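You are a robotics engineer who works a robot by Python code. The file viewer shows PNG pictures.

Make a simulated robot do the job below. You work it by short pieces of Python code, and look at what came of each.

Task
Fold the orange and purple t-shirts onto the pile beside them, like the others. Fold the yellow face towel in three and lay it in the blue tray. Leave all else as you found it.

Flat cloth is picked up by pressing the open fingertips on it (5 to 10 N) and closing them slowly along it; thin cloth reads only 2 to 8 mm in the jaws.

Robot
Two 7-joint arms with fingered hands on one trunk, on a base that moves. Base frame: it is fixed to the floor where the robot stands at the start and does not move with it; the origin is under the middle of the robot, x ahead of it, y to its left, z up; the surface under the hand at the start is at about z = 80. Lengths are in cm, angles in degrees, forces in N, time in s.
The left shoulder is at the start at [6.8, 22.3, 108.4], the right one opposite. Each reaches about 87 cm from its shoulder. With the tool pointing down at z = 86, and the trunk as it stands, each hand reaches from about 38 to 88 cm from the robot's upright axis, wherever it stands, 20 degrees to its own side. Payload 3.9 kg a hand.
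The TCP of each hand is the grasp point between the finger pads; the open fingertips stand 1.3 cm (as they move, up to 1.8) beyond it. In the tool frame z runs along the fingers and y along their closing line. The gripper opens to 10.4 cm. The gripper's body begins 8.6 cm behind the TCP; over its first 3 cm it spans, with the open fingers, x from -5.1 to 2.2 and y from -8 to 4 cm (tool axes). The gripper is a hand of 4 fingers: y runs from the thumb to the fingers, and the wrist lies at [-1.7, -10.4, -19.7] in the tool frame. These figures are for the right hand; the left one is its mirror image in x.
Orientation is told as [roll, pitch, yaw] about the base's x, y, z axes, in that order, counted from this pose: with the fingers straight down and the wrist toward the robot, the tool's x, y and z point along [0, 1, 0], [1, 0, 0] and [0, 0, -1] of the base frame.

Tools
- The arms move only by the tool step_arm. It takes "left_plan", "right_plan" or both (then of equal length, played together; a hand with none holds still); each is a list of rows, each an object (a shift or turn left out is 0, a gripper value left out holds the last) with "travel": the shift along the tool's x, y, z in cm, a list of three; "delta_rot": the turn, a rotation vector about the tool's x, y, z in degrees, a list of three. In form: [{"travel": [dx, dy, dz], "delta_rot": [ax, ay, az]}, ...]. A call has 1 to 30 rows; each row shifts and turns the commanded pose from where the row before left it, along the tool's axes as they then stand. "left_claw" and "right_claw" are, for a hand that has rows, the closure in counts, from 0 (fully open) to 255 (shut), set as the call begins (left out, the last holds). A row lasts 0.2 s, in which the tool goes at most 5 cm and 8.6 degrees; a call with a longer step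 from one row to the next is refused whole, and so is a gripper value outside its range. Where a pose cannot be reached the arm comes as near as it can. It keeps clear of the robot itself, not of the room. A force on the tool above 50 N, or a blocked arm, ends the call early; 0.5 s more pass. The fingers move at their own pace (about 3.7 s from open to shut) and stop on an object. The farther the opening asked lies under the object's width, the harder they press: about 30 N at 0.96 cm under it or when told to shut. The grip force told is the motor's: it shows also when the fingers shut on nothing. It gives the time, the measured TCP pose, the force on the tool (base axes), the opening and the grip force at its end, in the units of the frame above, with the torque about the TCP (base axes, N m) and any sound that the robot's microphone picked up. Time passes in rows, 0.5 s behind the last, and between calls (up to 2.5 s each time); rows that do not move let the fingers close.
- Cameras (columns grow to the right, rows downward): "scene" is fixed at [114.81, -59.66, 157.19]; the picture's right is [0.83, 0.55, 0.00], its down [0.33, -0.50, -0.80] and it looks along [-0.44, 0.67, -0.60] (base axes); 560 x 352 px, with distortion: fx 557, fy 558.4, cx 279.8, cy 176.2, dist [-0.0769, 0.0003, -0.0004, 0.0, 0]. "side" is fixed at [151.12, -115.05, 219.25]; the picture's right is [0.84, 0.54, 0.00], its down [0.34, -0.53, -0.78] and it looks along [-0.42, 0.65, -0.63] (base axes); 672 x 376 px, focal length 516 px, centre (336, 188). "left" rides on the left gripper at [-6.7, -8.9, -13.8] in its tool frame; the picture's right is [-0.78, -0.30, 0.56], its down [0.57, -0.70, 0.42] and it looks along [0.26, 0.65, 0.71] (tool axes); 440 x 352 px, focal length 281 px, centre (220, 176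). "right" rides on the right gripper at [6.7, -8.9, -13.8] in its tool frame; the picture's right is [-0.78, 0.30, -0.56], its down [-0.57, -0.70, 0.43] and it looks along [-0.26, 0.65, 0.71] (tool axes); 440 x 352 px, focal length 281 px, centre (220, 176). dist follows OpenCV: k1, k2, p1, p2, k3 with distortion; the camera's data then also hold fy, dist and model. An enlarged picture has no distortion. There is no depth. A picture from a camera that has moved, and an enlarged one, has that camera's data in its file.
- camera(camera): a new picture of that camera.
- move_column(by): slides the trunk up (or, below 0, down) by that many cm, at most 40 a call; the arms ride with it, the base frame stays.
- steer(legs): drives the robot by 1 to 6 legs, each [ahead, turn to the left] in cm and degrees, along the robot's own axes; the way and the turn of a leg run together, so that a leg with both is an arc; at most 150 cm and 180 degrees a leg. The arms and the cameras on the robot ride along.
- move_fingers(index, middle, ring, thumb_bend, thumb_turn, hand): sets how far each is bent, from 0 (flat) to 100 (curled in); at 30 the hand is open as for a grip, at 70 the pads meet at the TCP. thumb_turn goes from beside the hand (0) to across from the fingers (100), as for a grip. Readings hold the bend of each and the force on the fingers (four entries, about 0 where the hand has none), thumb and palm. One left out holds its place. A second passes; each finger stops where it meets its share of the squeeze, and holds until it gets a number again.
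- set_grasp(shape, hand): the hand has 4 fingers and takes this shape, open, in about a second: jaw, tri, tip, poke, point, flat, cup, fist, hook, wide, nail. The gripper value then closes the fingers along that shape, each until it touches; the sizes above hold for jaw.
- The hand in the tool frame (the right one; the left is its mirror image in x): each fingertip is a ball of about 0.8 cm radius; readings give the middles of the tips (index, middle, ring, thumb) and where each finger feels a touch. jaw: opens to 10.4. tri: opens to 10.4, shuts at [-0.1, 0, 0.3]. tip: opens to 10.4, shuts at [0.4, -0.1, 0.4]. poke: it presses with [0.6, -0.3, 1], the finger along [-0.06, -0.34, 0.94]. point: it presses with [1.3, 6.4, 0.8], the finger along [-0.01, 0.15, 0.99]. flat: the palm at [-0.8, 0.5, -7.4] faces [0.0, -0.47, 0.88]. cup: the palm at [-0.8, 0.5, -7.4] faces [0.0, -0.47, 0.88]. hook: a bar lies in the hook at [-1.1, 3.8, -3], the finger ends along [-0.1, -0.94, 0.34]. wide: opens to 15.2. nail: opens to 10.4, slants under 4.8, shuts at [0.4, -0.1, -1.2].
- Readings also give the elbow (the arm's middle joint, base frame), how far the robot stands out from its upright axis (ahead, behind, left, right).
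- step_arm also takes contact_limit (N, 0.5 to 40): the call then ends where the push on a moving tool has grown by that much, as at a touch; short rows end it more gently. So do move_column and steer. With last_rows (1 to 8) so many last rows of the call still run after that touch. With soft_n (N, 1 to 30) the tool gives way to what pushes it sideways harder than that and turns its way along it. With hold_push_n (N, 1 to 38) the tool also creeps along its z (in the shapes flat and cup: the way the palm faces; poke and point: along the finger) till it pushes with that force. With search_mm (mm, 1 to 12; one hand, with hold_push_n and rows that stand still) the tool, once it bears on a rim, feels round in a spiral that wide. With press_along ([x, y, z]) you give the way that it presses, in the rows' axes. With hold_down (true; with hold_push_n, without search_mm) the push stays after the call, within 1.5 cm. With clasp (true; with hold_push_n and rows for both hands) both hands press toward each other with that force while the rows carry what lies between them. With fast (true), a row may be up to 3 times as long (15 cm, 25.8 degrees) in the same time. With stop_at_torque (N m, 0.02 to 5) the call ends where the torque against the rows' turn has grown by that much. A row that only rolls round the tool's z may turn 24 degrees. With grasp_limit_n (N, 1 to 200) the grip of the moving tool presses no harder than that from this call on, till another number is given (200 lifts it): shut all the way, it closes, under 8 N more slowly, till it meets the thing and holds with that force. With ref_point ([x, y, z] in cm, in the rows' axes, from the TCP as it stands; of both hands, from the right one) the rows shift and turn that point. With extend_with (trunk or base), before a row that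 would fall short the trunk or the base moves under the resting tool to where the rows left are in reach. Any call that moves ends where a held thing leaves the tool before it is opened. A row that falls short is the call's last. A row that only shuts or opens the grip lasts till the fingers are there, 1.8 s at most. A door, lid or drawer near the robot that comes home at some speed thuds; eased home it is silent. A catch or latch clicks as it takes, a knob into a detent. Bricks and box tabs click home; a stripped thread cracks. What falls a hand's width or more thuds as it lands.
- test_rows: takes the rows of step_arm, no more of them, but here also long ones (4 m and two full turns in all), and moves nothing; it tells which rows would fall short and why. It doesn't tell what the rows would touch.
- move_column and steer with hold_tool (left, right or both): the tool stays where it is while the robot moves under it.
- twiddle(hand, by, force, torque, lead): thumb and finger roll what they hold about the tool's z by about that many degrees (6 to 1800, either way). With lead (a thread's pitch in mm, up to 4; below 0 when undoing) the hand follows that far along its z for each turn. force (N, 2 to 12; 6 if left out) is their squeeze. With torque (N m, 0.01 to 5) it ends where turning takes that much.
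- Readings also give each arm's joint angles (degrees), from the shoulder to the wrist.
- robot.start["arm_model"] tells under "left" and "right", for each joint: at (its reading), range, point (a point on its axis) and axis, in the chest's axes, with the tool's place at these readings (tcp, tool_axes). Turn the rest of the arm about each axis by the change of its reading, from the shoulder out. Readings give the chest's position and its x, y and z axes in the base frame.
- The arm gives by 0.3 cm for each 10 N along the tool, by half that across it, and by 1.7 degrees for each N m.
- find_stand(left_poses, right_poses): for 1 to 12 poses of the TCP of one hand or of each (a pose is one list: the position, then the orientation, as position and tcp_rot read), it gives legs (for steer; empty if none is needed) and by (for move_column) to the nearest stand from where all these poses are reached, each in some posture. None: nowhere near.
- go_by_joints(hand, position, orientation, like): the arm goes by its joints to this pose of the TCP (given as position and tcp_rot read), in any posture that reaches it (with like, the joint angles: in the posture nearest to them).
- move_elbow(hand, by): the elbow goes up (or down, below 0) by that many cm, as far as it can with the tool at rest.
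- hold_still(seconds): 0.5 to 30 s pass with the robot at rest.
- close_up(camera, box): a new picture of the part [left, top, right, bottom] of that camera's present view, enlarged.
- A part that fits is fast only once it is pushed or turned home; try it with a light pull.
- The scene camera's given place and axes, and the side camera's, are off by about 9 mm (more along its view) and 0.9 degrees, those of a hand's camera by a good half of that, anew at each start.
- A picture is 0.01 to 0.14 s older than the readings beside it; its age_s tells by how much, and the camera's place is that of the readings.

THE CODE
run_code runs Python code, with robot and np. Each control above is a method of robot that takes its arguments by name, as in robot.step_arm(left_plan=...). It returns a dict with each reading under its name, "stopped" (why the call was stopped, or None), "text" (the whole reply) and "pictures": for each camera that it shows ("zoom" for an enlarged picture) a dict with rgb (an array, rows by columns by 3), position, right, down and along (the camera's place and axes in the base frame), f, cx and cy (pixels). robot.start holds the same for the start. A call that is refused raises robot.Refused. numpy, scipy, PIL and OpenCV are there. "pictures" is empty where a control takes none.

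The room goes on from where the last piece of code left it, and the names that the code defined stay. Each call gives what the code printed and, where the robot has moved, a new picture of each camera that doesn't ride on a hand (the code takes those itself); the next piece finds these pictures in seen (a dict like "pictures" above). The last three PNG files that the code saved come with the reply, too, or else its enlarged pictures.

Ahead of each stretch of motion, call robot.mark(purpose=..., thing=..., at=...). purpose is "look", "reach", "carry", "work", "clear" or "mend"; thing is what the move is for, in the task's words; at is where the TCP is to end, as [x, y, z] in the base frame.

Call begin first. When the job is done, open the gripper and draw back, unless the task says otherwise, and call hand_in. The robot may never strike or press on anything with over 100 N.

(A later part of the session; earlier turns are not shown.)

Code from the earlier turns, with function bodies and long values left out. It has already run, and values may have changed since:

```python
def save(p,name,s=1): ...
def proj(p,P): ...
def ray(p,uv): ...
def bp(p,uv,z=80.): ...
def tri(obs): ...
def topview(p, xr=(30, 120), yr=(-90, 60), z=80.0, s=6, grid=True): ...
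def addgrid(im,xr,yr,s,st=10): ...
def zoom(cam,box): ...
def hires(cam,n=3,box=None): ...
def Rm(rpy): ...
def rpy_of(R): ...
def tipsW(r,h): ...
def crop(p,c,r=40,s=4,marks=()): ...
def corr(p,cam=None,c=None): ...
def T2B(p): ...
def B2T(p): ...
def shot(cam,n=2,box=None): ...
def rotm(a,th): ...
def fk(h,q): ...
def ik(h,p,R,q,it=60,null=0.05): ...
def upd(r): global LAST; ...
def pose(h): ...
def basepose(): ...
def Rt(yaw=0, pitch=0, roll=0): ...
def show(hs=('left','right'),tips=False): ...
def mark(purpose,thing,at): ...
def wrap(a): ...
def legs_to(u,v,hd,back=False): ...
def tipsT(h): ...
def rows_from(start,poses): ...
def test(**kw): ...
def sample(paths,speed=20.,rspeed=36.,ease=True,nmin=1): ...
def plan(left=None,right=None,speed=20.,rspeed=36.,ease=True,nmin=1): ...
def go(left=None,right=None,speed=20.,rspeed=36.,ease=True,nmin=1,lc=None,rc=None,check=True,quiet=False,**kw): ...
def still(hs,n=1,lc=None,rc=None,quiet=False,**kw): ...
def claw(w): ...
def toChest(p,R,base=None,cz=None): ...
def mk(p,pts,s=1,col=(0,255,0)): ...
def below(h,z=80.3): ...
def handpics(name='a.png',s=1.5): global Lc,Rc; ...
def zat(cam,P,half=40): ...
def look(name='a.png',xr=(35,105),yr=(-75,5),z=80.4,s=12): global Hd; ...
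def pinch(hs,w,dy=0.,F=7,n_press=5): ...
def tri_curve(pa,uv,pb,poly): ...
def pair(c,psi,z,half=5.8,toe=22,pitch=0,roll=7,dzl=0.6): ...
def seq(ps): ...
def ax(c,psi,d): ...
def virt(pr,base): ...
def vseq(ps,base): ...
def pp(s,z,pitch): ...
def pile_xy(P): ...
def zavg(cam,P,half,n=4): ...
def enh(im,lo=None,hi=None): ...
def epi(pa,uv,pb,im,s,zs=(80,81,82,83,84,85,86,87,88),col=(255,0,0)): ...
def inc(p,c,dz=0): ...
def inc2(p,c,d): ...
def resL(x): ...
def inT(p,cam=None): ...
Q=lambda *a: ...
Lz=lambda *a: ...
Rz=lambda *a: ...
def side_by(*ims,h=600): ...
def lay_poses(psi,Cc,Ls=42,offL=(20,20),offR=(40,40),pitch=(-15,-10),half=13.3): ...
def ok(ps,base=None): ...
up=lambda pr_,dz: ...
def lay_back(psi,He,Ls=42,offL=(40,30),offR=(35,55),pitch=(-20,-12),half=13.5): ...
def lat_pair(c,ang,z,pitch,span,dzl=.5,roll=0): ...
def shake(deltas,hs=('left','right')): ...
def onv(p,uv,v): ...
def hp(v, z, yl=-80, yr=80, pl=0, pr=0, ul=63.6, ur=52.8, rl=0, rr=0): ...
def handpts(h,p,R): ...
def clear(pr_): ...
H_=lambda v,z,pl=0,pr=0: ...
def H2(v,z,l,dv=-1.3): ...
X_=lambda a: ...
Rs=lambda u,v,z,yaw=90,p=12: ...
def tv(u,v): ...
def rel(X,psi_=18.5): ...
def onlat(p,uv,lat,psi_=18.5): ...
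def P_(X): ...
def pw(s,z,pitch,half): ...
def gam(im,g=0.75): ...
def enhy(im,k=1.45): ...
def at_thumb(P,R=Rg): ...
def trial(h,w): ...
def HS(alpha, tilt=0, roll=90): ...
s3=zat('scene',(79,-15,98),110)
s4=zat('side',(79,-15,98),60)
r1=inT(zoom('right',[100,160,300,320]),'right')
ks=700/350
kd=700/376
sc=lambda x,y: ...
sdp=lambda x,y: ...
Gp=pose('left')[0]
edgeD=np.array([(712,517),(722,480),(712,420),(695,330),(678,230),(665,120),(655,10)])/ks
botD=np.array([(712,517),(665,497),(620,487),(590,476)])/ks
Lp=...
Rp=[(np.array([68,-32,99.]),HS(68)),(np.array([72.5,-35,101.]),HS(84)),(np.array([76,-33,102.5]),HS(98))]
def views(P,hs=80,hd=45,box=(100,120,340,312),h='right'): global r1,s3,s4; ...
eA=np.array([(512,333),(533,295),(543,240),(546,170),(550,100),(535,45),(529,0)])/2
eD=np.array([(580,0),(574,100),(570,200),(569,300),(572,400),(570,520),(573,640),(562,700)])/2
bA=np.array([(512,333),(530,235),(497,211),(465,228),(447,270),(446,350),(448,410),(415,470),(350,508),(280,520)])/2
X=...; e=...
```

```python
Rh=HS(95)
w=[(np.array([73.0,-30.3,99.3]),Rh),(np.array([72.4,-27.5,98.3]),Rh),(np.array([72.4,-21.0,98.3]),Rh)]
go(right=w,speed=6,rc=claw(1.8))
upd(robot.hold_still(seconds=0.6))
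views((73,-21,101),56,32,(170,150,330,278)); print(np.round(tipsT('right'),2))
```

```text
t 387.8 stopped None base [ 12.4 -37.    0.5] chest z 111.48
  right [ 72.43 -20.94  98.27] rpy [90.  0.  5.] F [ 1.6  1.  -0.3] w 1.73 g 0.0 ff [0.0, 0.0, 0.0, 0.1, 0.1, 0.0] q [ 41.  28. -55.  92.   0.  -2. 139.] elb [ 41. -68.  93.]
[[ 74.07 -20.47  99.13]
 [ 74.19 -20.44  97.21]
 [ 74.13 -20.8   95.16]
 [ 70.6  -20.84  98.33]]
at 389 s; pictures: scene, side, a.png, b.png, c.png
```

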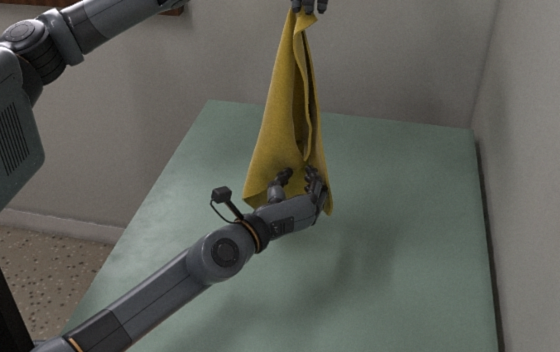

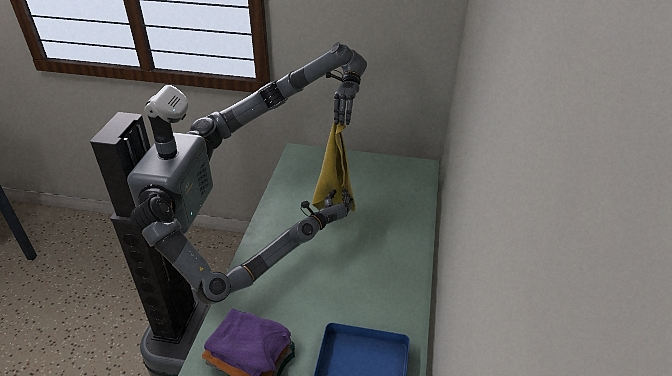

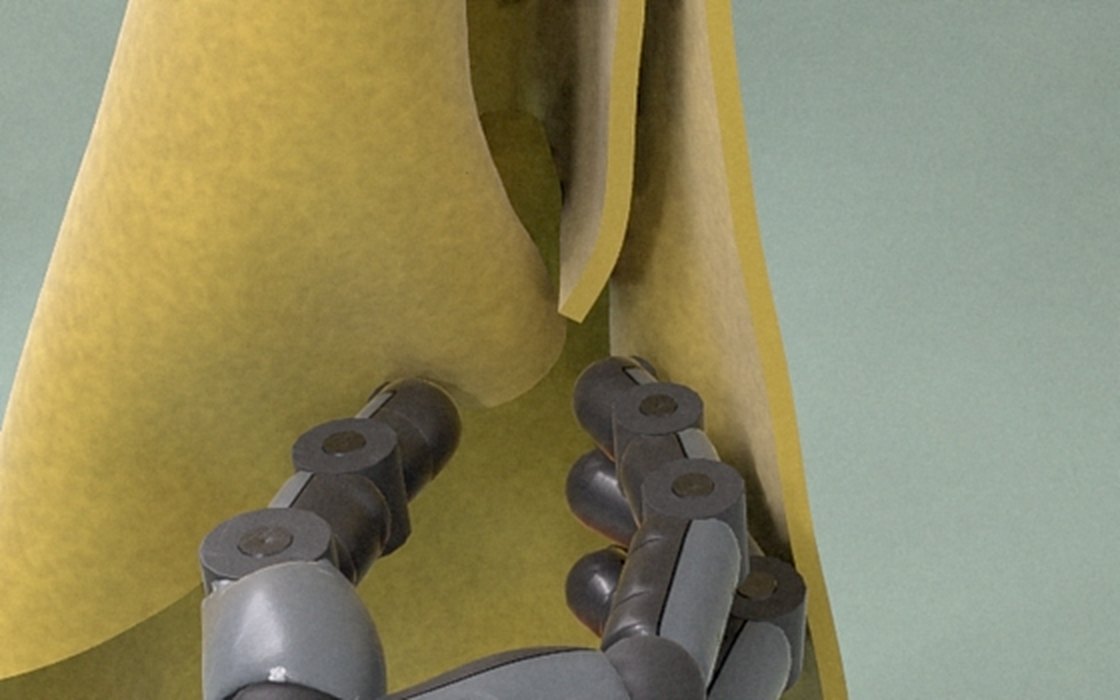

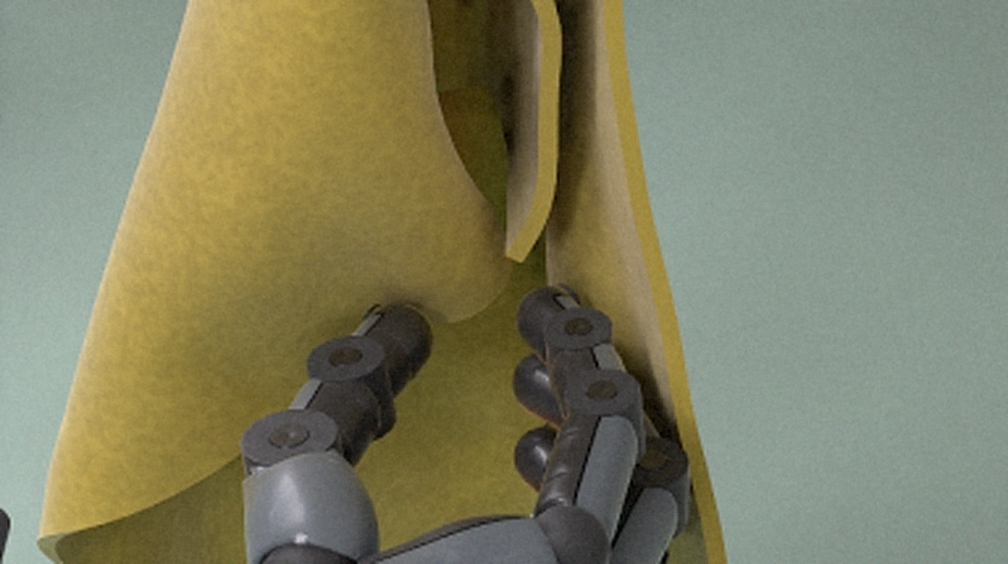

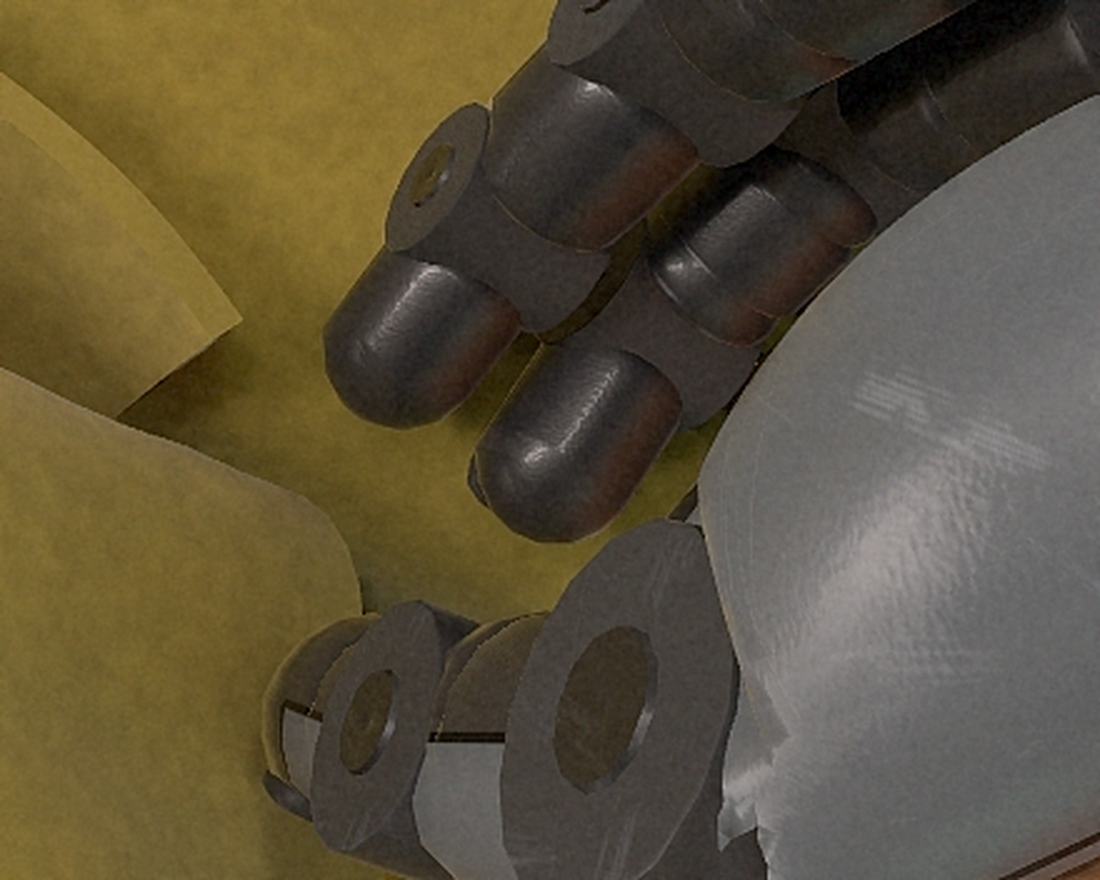

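```python
X,e=tri([(s3,np.array([571,316])/2),(s4,np.array([516,258])/1.5),(r1,np.array([226,329])/2.5)]); print('A',np.round(X,2),np.round(e,2))
eA=np.array([(571,316),(600,270),(616,220),(622,130),(630,0)])/2
for uv in [(226,329),(170,245),(100,170),(10,100)]: print('A edge',tri_curve(r1,np.array(uv)/2.5,s3,eA))
lb=np.array([(465,0),(472,90),(490,170),(530,250),(562,320),(555,365),(515,400),(480,408),(440,395)])/2
for uv in [(120,420),(250,475),(315,505),(355,570)]: print('lobe',tri_curve(r1,np.array(uv)/2.5,s3,lb))
bA=np.array([(562,310),(562,220),(555,160),(540,120)])/2
for uv in [(170,378),(122,412)]: print('A bottom',tri_curve(r1,np.array(uv)/2.5,s3,bA))
print('index seen',tri([(s3,np.array([615,400])/2),(r1,np.array([395,355])/2.5)]),'thumb seen',tri([(s3,np.array([415,425])/2),(r1,np.array([340,695])/2.5)]))
```

```text
A [ 73.19 -20.18 100.84] [0.3  0.18 0.47]
A edge (array([ 73.2, -20.3, 100.8]), 0.39, array([286., 158.]))
A edge (array([ 73.3, -21.1, 101.6]), 0.16, array([286., 158.]))
A edge (array([ 73.4, -21.4, 102.4]), 0.01, array([291., 150.]))
A edge (array([ 73.8, -20.9, 103.3]), 0.01, array([305., 121.]))
lobe (array([ 72.6, -19.2, 100.7]), 0.01, array([278., 152.]))
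lobe (array([ 71.6, -21.8, 100.2]), 0.0, array([234., 202.]))
lobe (array([ 72.2, -20.5,  99.2]), 0.19, array([258., 200.]))
lobe (array([ 71.7, -20.7,  98.9]), 0.37, array([240., 204.]))
A bottom (array([ 72.9, -19.7, 100.7]), 0.19, array([281., 155.]))
A bottom (array([ 72.8, -19.2, 100.7]), 0.01, array([281., 152.]))
index seen (array([ 74.01, -20.38,  99.21]), [0.36600593569850265, 0.3660059356984935]) thumb seen (array([ 70.59, -21.  ,  98.67]), [0.29032417009597755, 0.2903241700959509])
at 389 s; pictures: none, as the robot has not moved
```

```python
w=[(np.array([73.5,-22.6,99.0]),Rh),(np.array([74.0,-22.6,101.9]),Rh),(np.array([74.0,-20.1,102.4]),Rh)]
go(right=w,speed=5)
views((74,-20,102),48,28,(170,150,330,278)); print(np.round(tipsT('right'),2))
```

```text
t 391.3 stopped None base [ 12.4 -37.    0.5] chest z 111.48
  right [ 73.95 -20.05 102.44] rpy [90.  -0.1  4.9] F [ 1.7  0.7 -0.2] w 1.73 g 0.0 ff [0.0, 0.0, 0.1, 0.0, 0.0, 0.1] q [ 48.  29. -56.  92.   5.  -5. 141.] elb [ 44. -67.  96.]
[[ 75.59 -19.55 103.27]
 [ 75.72 -19.52 101.35]
 [ 75.65 -19.88  99.3 ]
 [ 72.13 -19.92 102.47]]
at 391 s; pictures: scene, side, a.png, b.png, c.png
```

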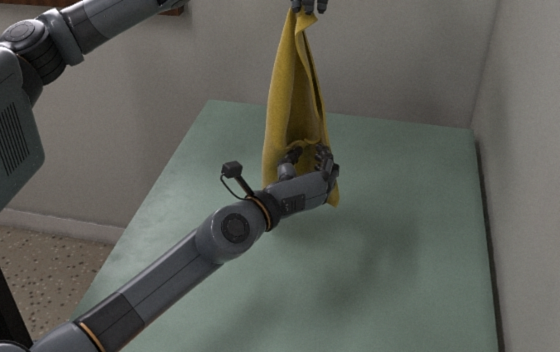

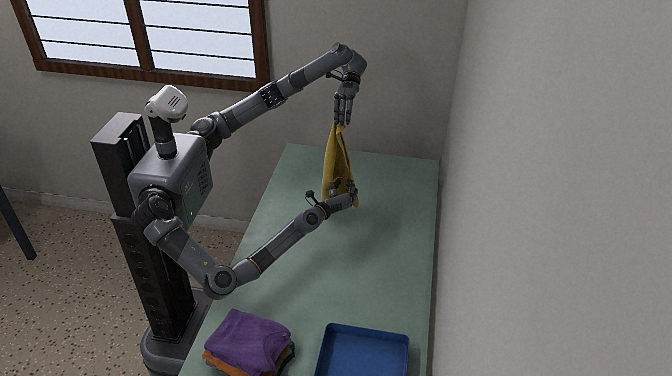

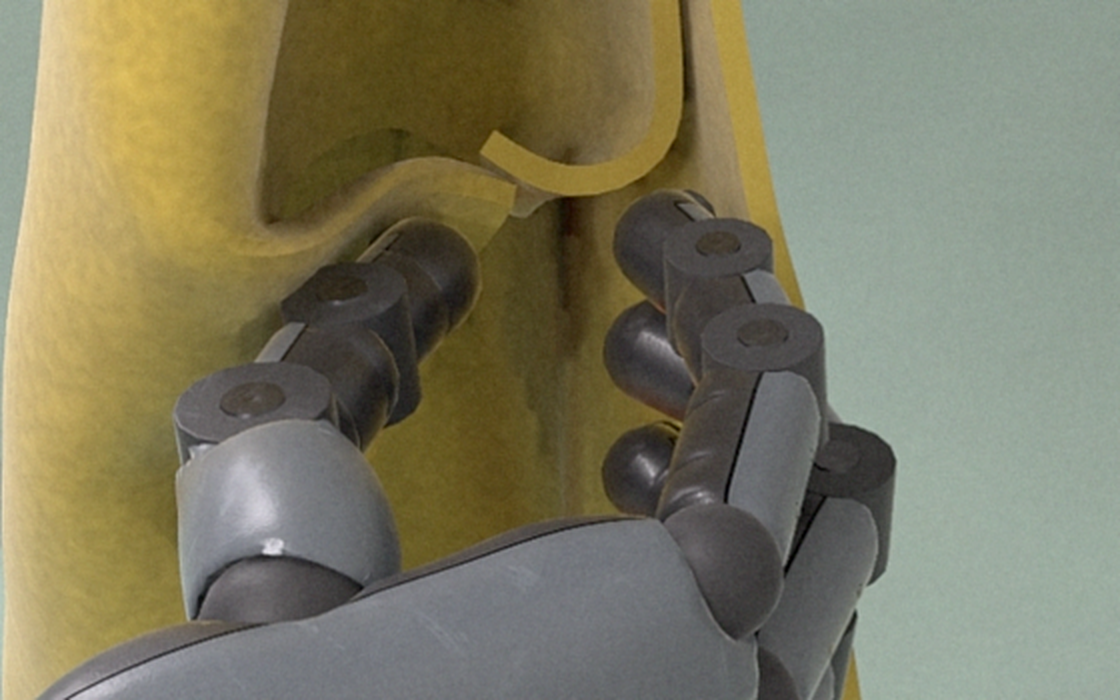

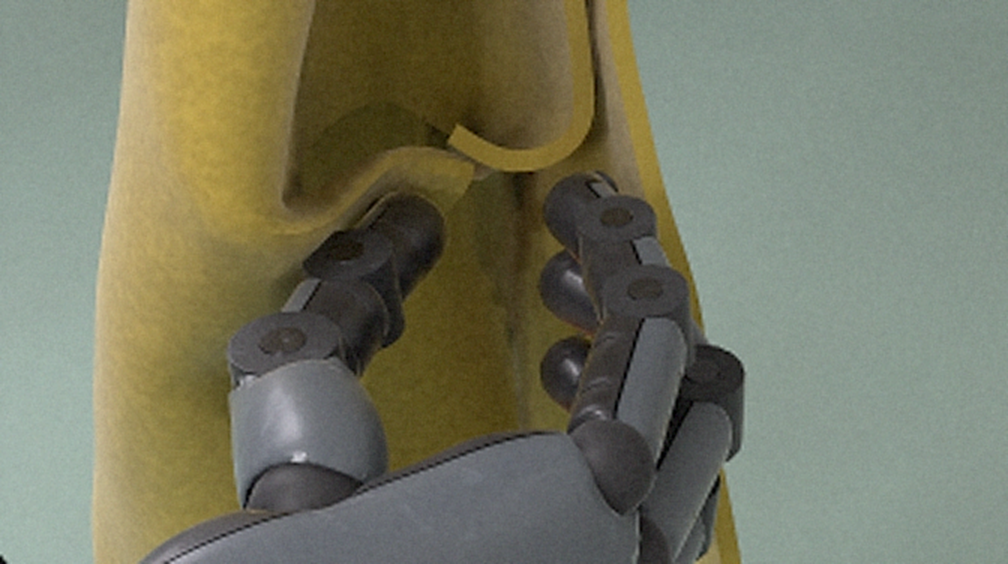

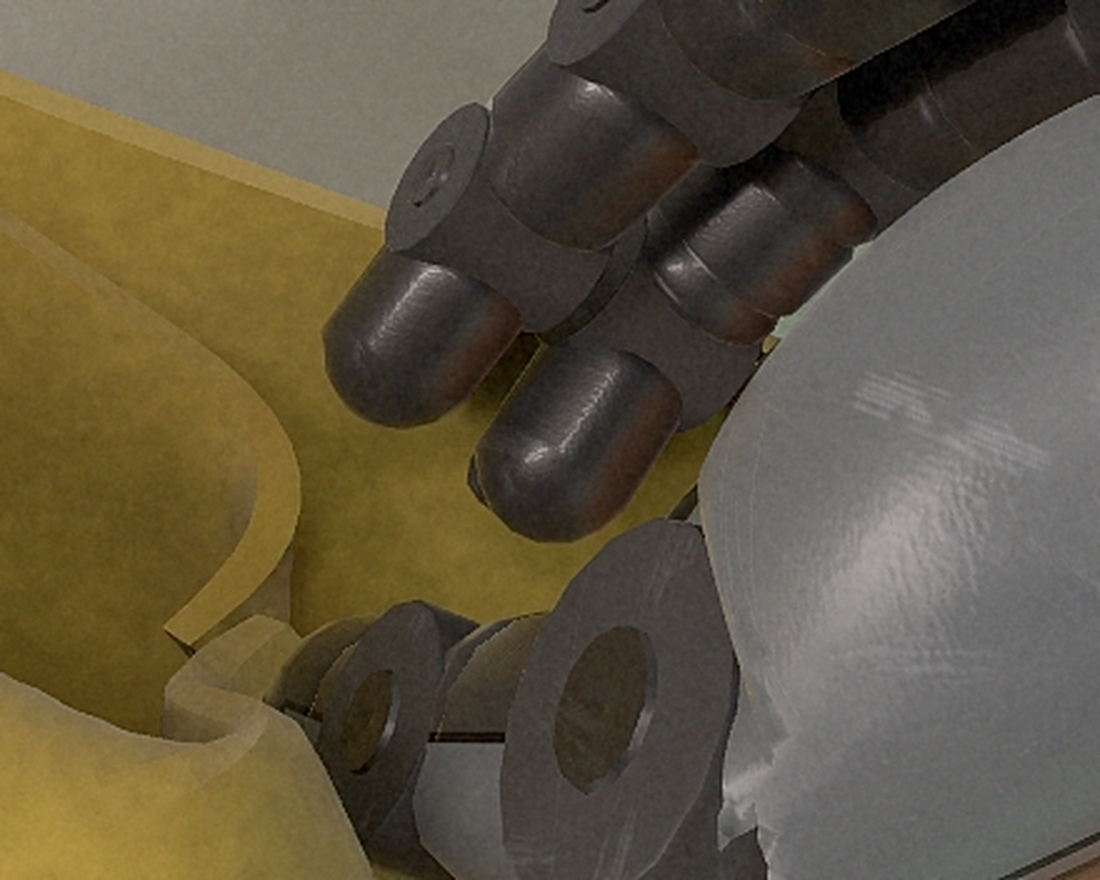

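```python
mark('mend','yellow face towel: second corner',(74.5,-24.3,102.5))
go(right=[(np.array([74.6,-24.3,102.5]),Rh)],speed=6)
upd(robot.hold_still(seconds=0.8))
views((74,-21,102),52,30,(130,150,330,310)); print(np.round(tipsT('right'),2))
```

```text
t 392.8 stopped None base [ 12.4 -37.    0.5] chest z 111.48
  right [ 74.6  -24.29 102.45] rpy [89.9  0.4  4.9] F [ 1.2  0.9 -0.3] w 1.73 g 0.0 ff [0.0, 0.0, 0.1, 0.0, 0.0, 0.0] q [ 47.  37. -57.  95.   8.  -2. 142.] elb [ 43. -71.  97.]
[[ 76.26 -23.79 103.27]
 [ 76.37 -23.76 101.35]
 [ 76.28 -24.14  99.3 ]
 [ 72.78 -24.15 102.49]]
at 394 s; pictures: scene, side, a.png, b.png, c.png
```

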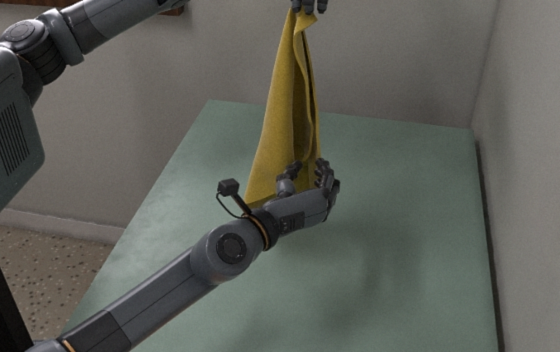

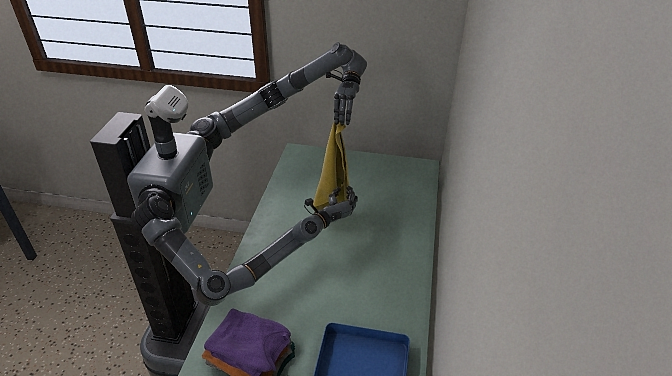

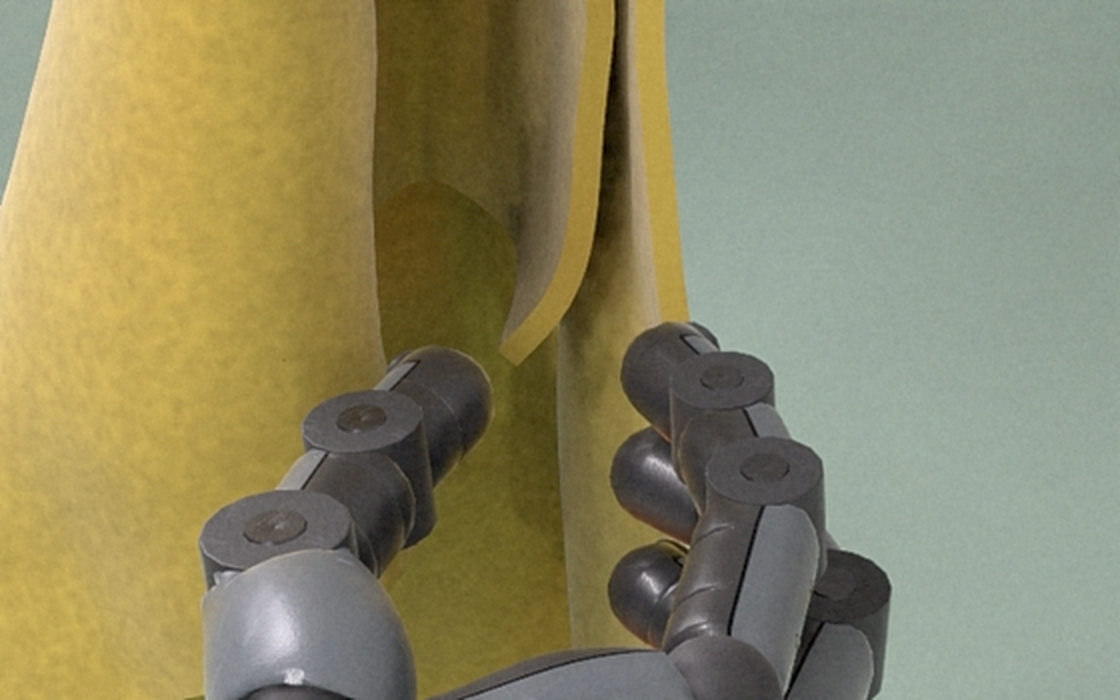

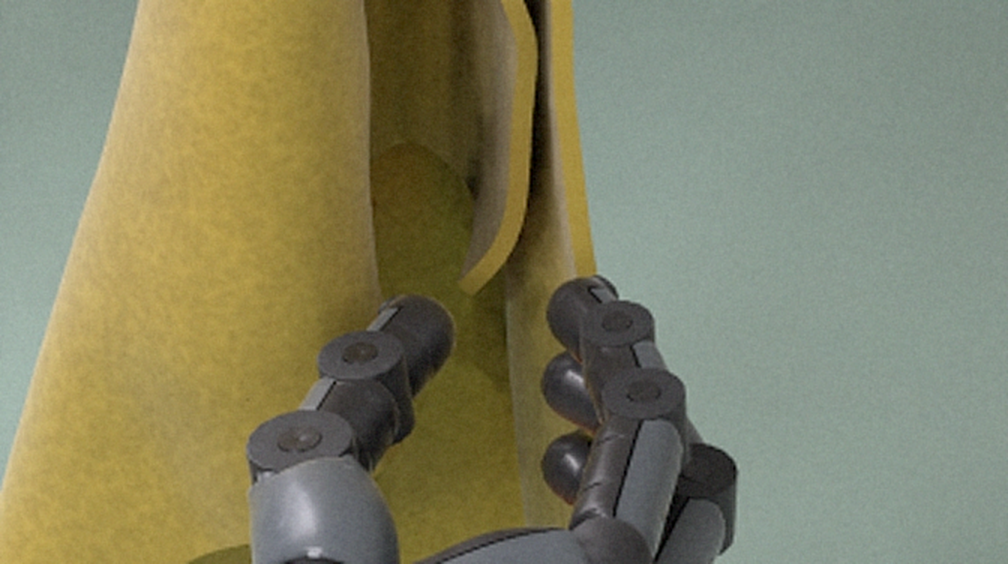

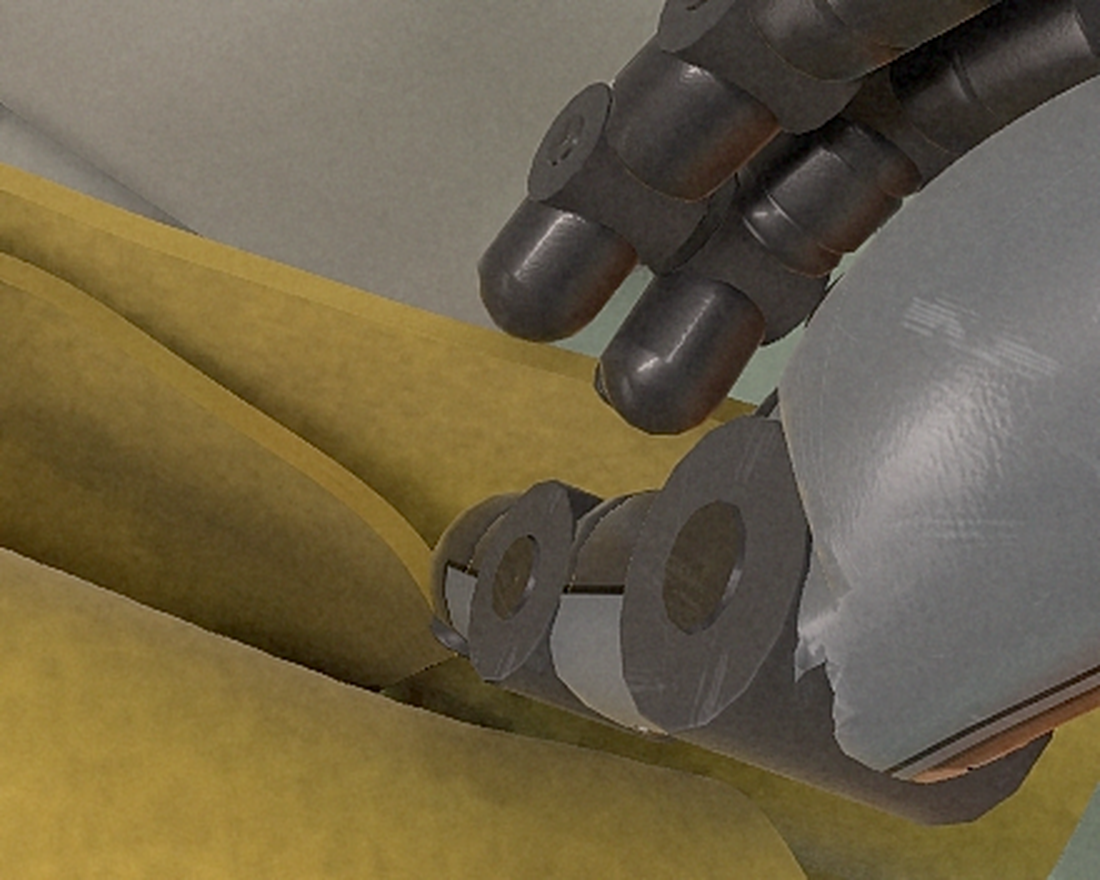

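```python
views((74,-21,102),52,30,(130,150,330,310))
eA=np.array([(510,357),(555,305),(578,245),(590,150),(597,60),(600,0)])/2
for uv in [(432,590),(390,525),(320,470),(230,410),(120,335),(10,262)]: print('A edge',tri_curve(r1,np.array(uv)/2.5,s3,eA))
eD=np.array([(648,0),(655,100),(665,220),(675,320),(682,420),(690,520)])/2
for uv in [(10,180),(150,232),(300,283),(450,335),(580,372),(740,410)]: print('D edge',tri_curve(r1,np.array(uv)/2.5,s3,eD))
bA=np.array([(503,350),(515,270),(505,225),(470,195),(430,180),(385,205)])/2
for uv in [(452,656),(400,682)]: print('A bottom',tri_curve(r1,np.array(uv)/2.5,s3,bA))
```

```text
A edge (array([ 73.3, -21.5, 101.9]), 0.15, array([255., 178.]))
A edge (array([ 73.6, -22.1, 102.9]), 0.0, array([261., 171.]))
A edge (array([ 74.1, -21.1, 103.6]), 0.01, array([284., 135.]))
A edge (array([ 74.3, -20.9, 104.9]), 0.02, array([292.,  99.]))
A edge (array([ 74.3, -20.8, 106.5]), 0.01, array([297.,  52.]))
A edge (array([ 74.4, -20.9, 108.1]), 0.0, array([299.,  11.]))
D edge (array([ 75.1, -21.1, 108.6]), 0.01, array([324.,   4.]))
D edge (array([ 75.4, -21.5, 106.9]), 0.03, array([328.,  59.]))
D edge (array([ 75.7, -21.9, 105.1]), 0.02, array([333., 117.]))
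D edge (array([ 76. , -22.3, 103.2]), 0.02, array([338., 174.]))
D edge (array([ 76.3, -22.9, 101.6]), 0.01, array([342., 228.]))
D edge (array([ 76.5, -23.5, 100.2]), 0.52, array([345., 260.]))
A bottom (array([ 73.1, -20.3, 101. ]), 0.33, array([252., 175.]))
A bottom (array([ 72.9, -19.6, 100.8]), 0.01, array([252., 175.]))
at 396 s; pictures: a.png, b.png, c.png
```

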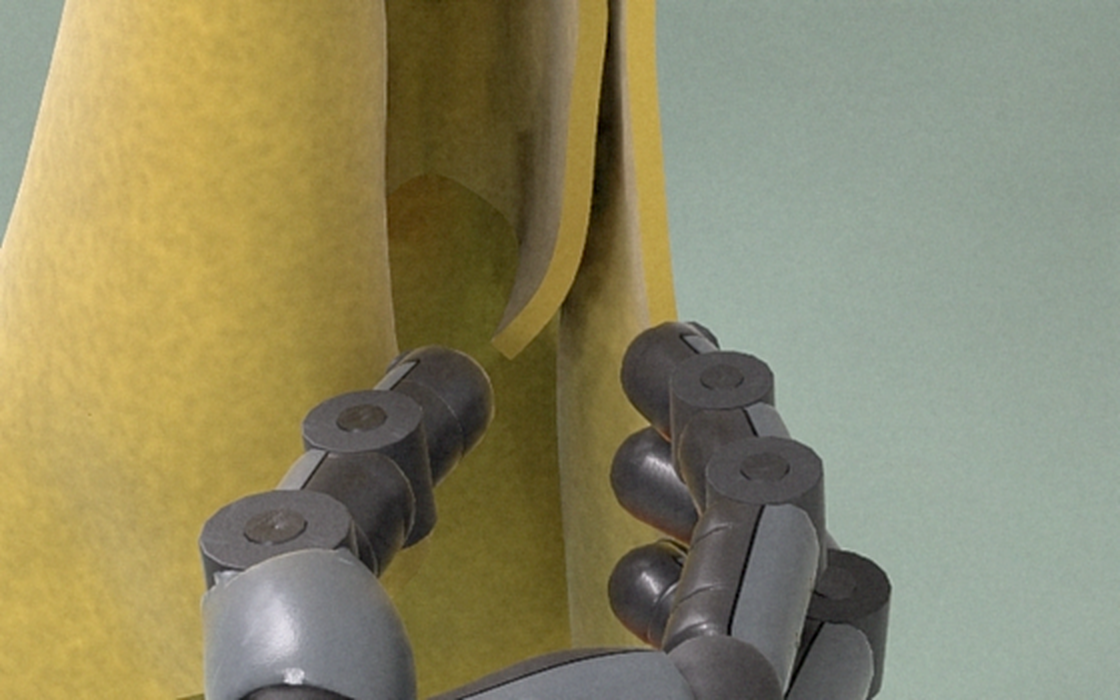

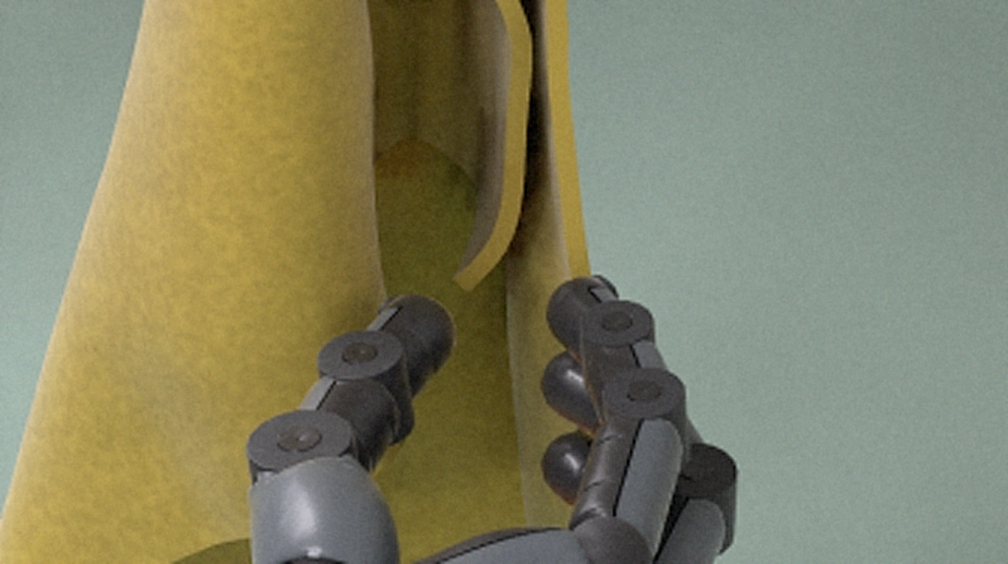

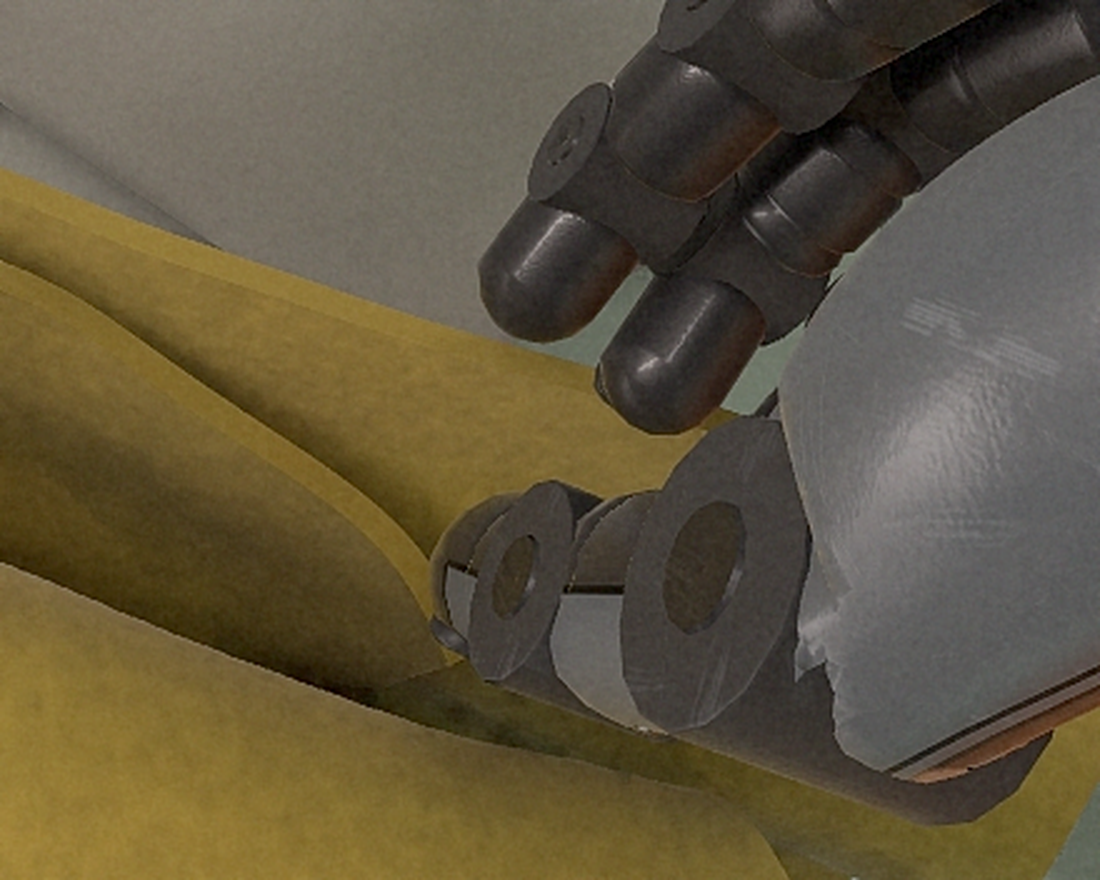

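```python
mark('reach','yellow face towel: second corner',(74,-19.7,102.8))
w=[(np.array([73.3,-24.7,102.8]),Rh),(np.array([73.3,-22.4,102.8]),Rh),(np.array([74.0,-21.2,102.8]),Rh),(np.array([74.0,-19.7,102.8]),Rh)]
go(right=w,speed=4.5)
views((74,-20,103),48,28,(170,150,330,278)); print(np.round(tipsT('right'),2))
```

```text
t 398.5 stopped None base [ 12.4 -37.    0.5] chest z 111.48
  right [ 73.95 -19.71 102.84] rpy [90.  -0.1  5.4] F [ 1.8  0.7 -0.4] w 1.73 g 0.0 ff [0.0, 0.0, 0.1, 0.0, 0.1, 0.1] q [ 48.  29. -57.  92.   7.  -5. 139.] elb [ 44. -67.  96.]
[[ 75.59 -19.19 103.67]
 [ 75.71 -19.16 101.75]
 [ 75.65 -19.52  99.7 ]
 [ 72.12 -19.59 102.87]]
at 399 s; pictures: scene, side, a.png, b.png, c.png
```

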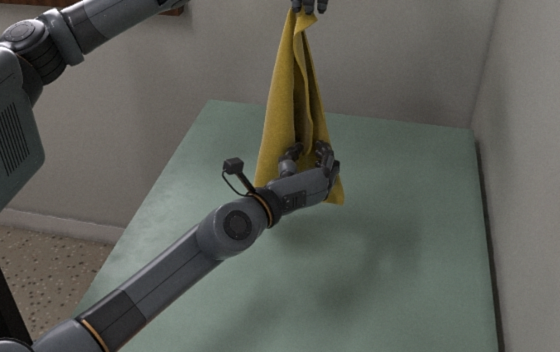

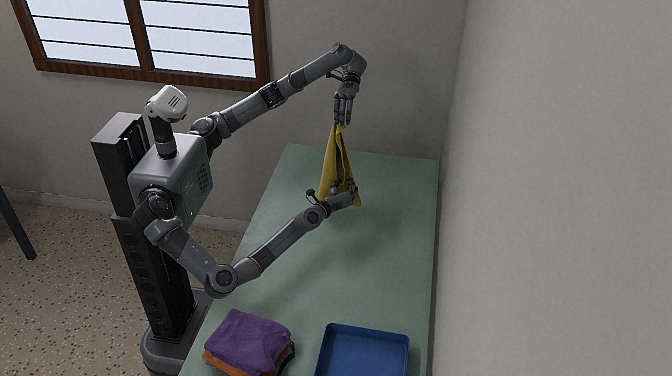

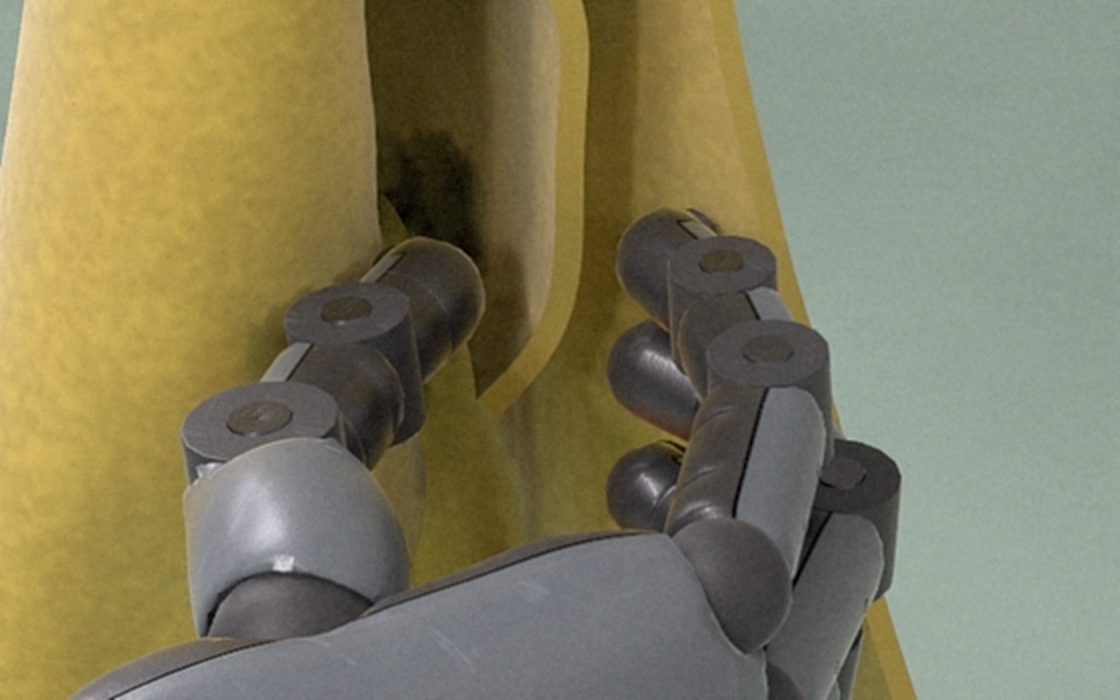

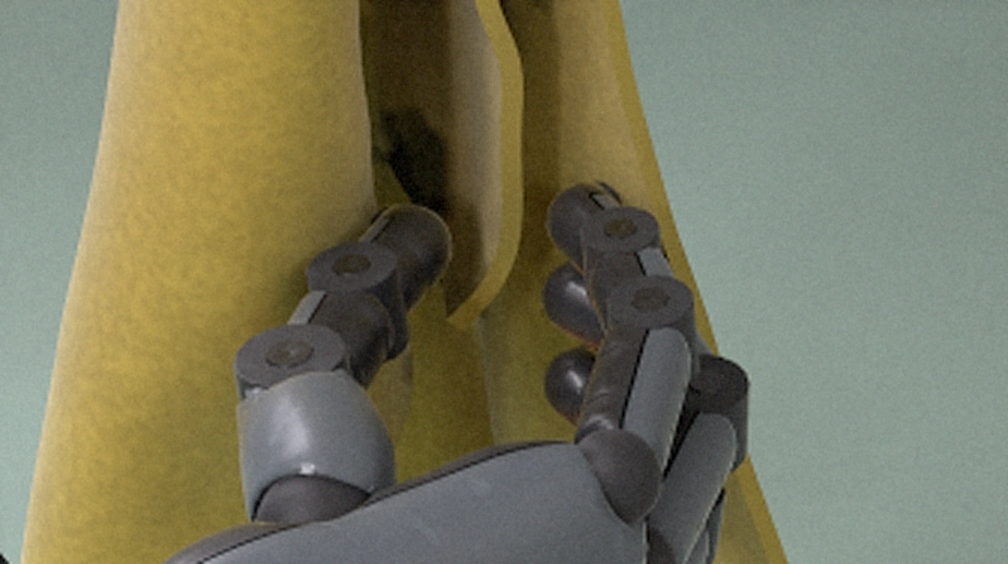

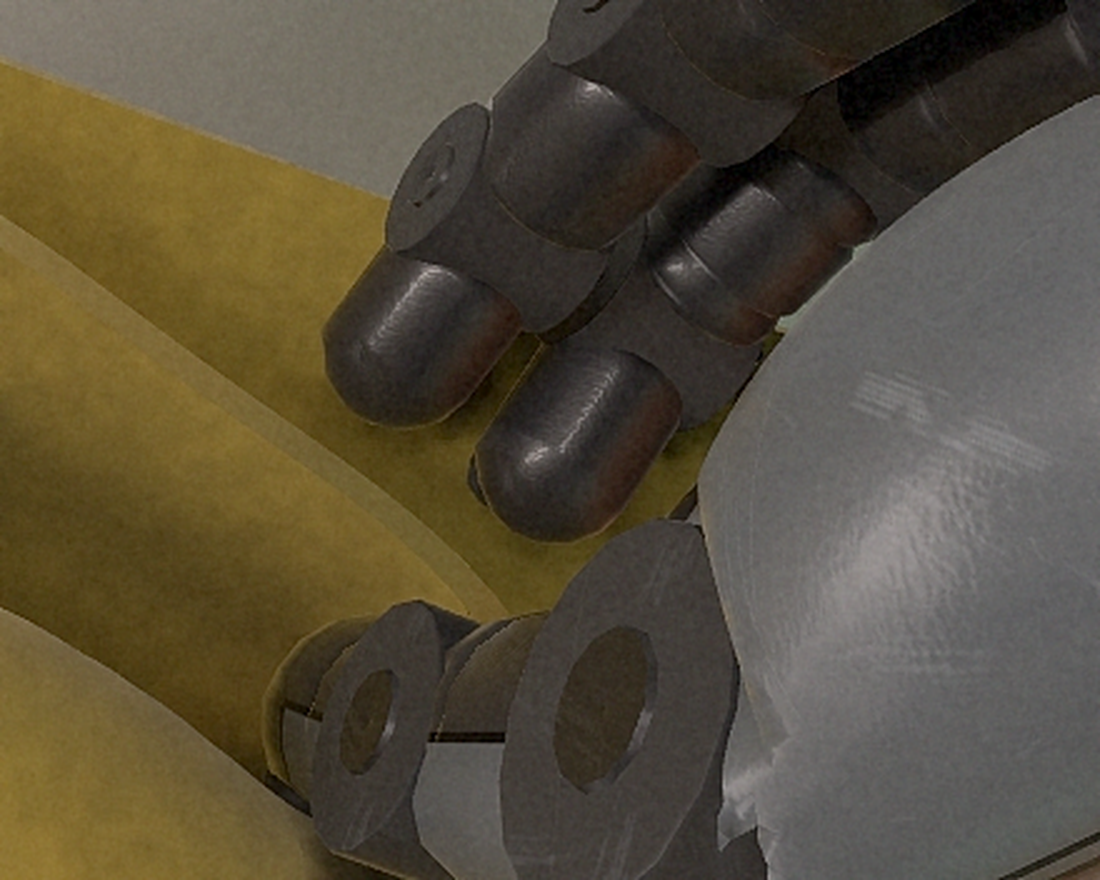

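```python
eA=np.array([(487,408),(530,365),(558,305),(569,220),(571,100),(568,0)])/2
E=[tri_curve(r1,np.array(uv)/2.5,s3,eA) for uv in [(490,605),(430,548),(340,472),(230,400),(100,305)]]
for x in E: print(x)
E=np.array([x[0] for x in E]); ve=np.interp(103.0,E[:,2],E[:,1]); print('edge v at 103',ve)
vt=min(ve+1.15,-18.7); p,R=pose('right')
go(right=[(np.array([73.9,max(vt,p[1]),102.9]),Rh)],nmin=3,quiet=True)
still(('right',),n=6,rc=255)
views((74,-20,103),48,28,(170,150,330,278))
```

```text
(array([ 73.1, -20.9, 102.5]), 0.01, array([245., 202.]))
(array([ 73.6, -20.3, 102.9]), 0.01, array([265., 182.]))
(array([ 73.9, -19.9, 103.8]), 0.02, array([279., 152.]))
(array([ 74. , -19.8, 104.9]), 0.0, array([284., 116.]))
(array([ 74. , -19.8, 106.3]), 0.01, array([285.,  76.]))
edge v at 103 -20.255555555555556
t 403.6 stopped None base [ 12.4 -37.    0.5] chest z 111.48
  right [ 73.91 -19.08 102.82] rpy [89.9 -0.1  4.9] F [1.8 0.7 0. ] w 0.0 g 30.0 ff [0.1, 0.1, 0.0, 0.0, 0.0, 0.1] q [ 48.  28. -56.  91.   6.  -6. 138.] elb [ 44. -67.  96.]
     tips [[0.7, 0.51, 0.46], [-1.1, 0.53, 0.47], [-2.92, -0.03, -0.05], [-0.12, -1.12, 0.39]] [68.0, 70.0, 72.0, 70.0, 100.0]
at 404 s; pictures: scene, side, a.png, b.png, c.png
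```

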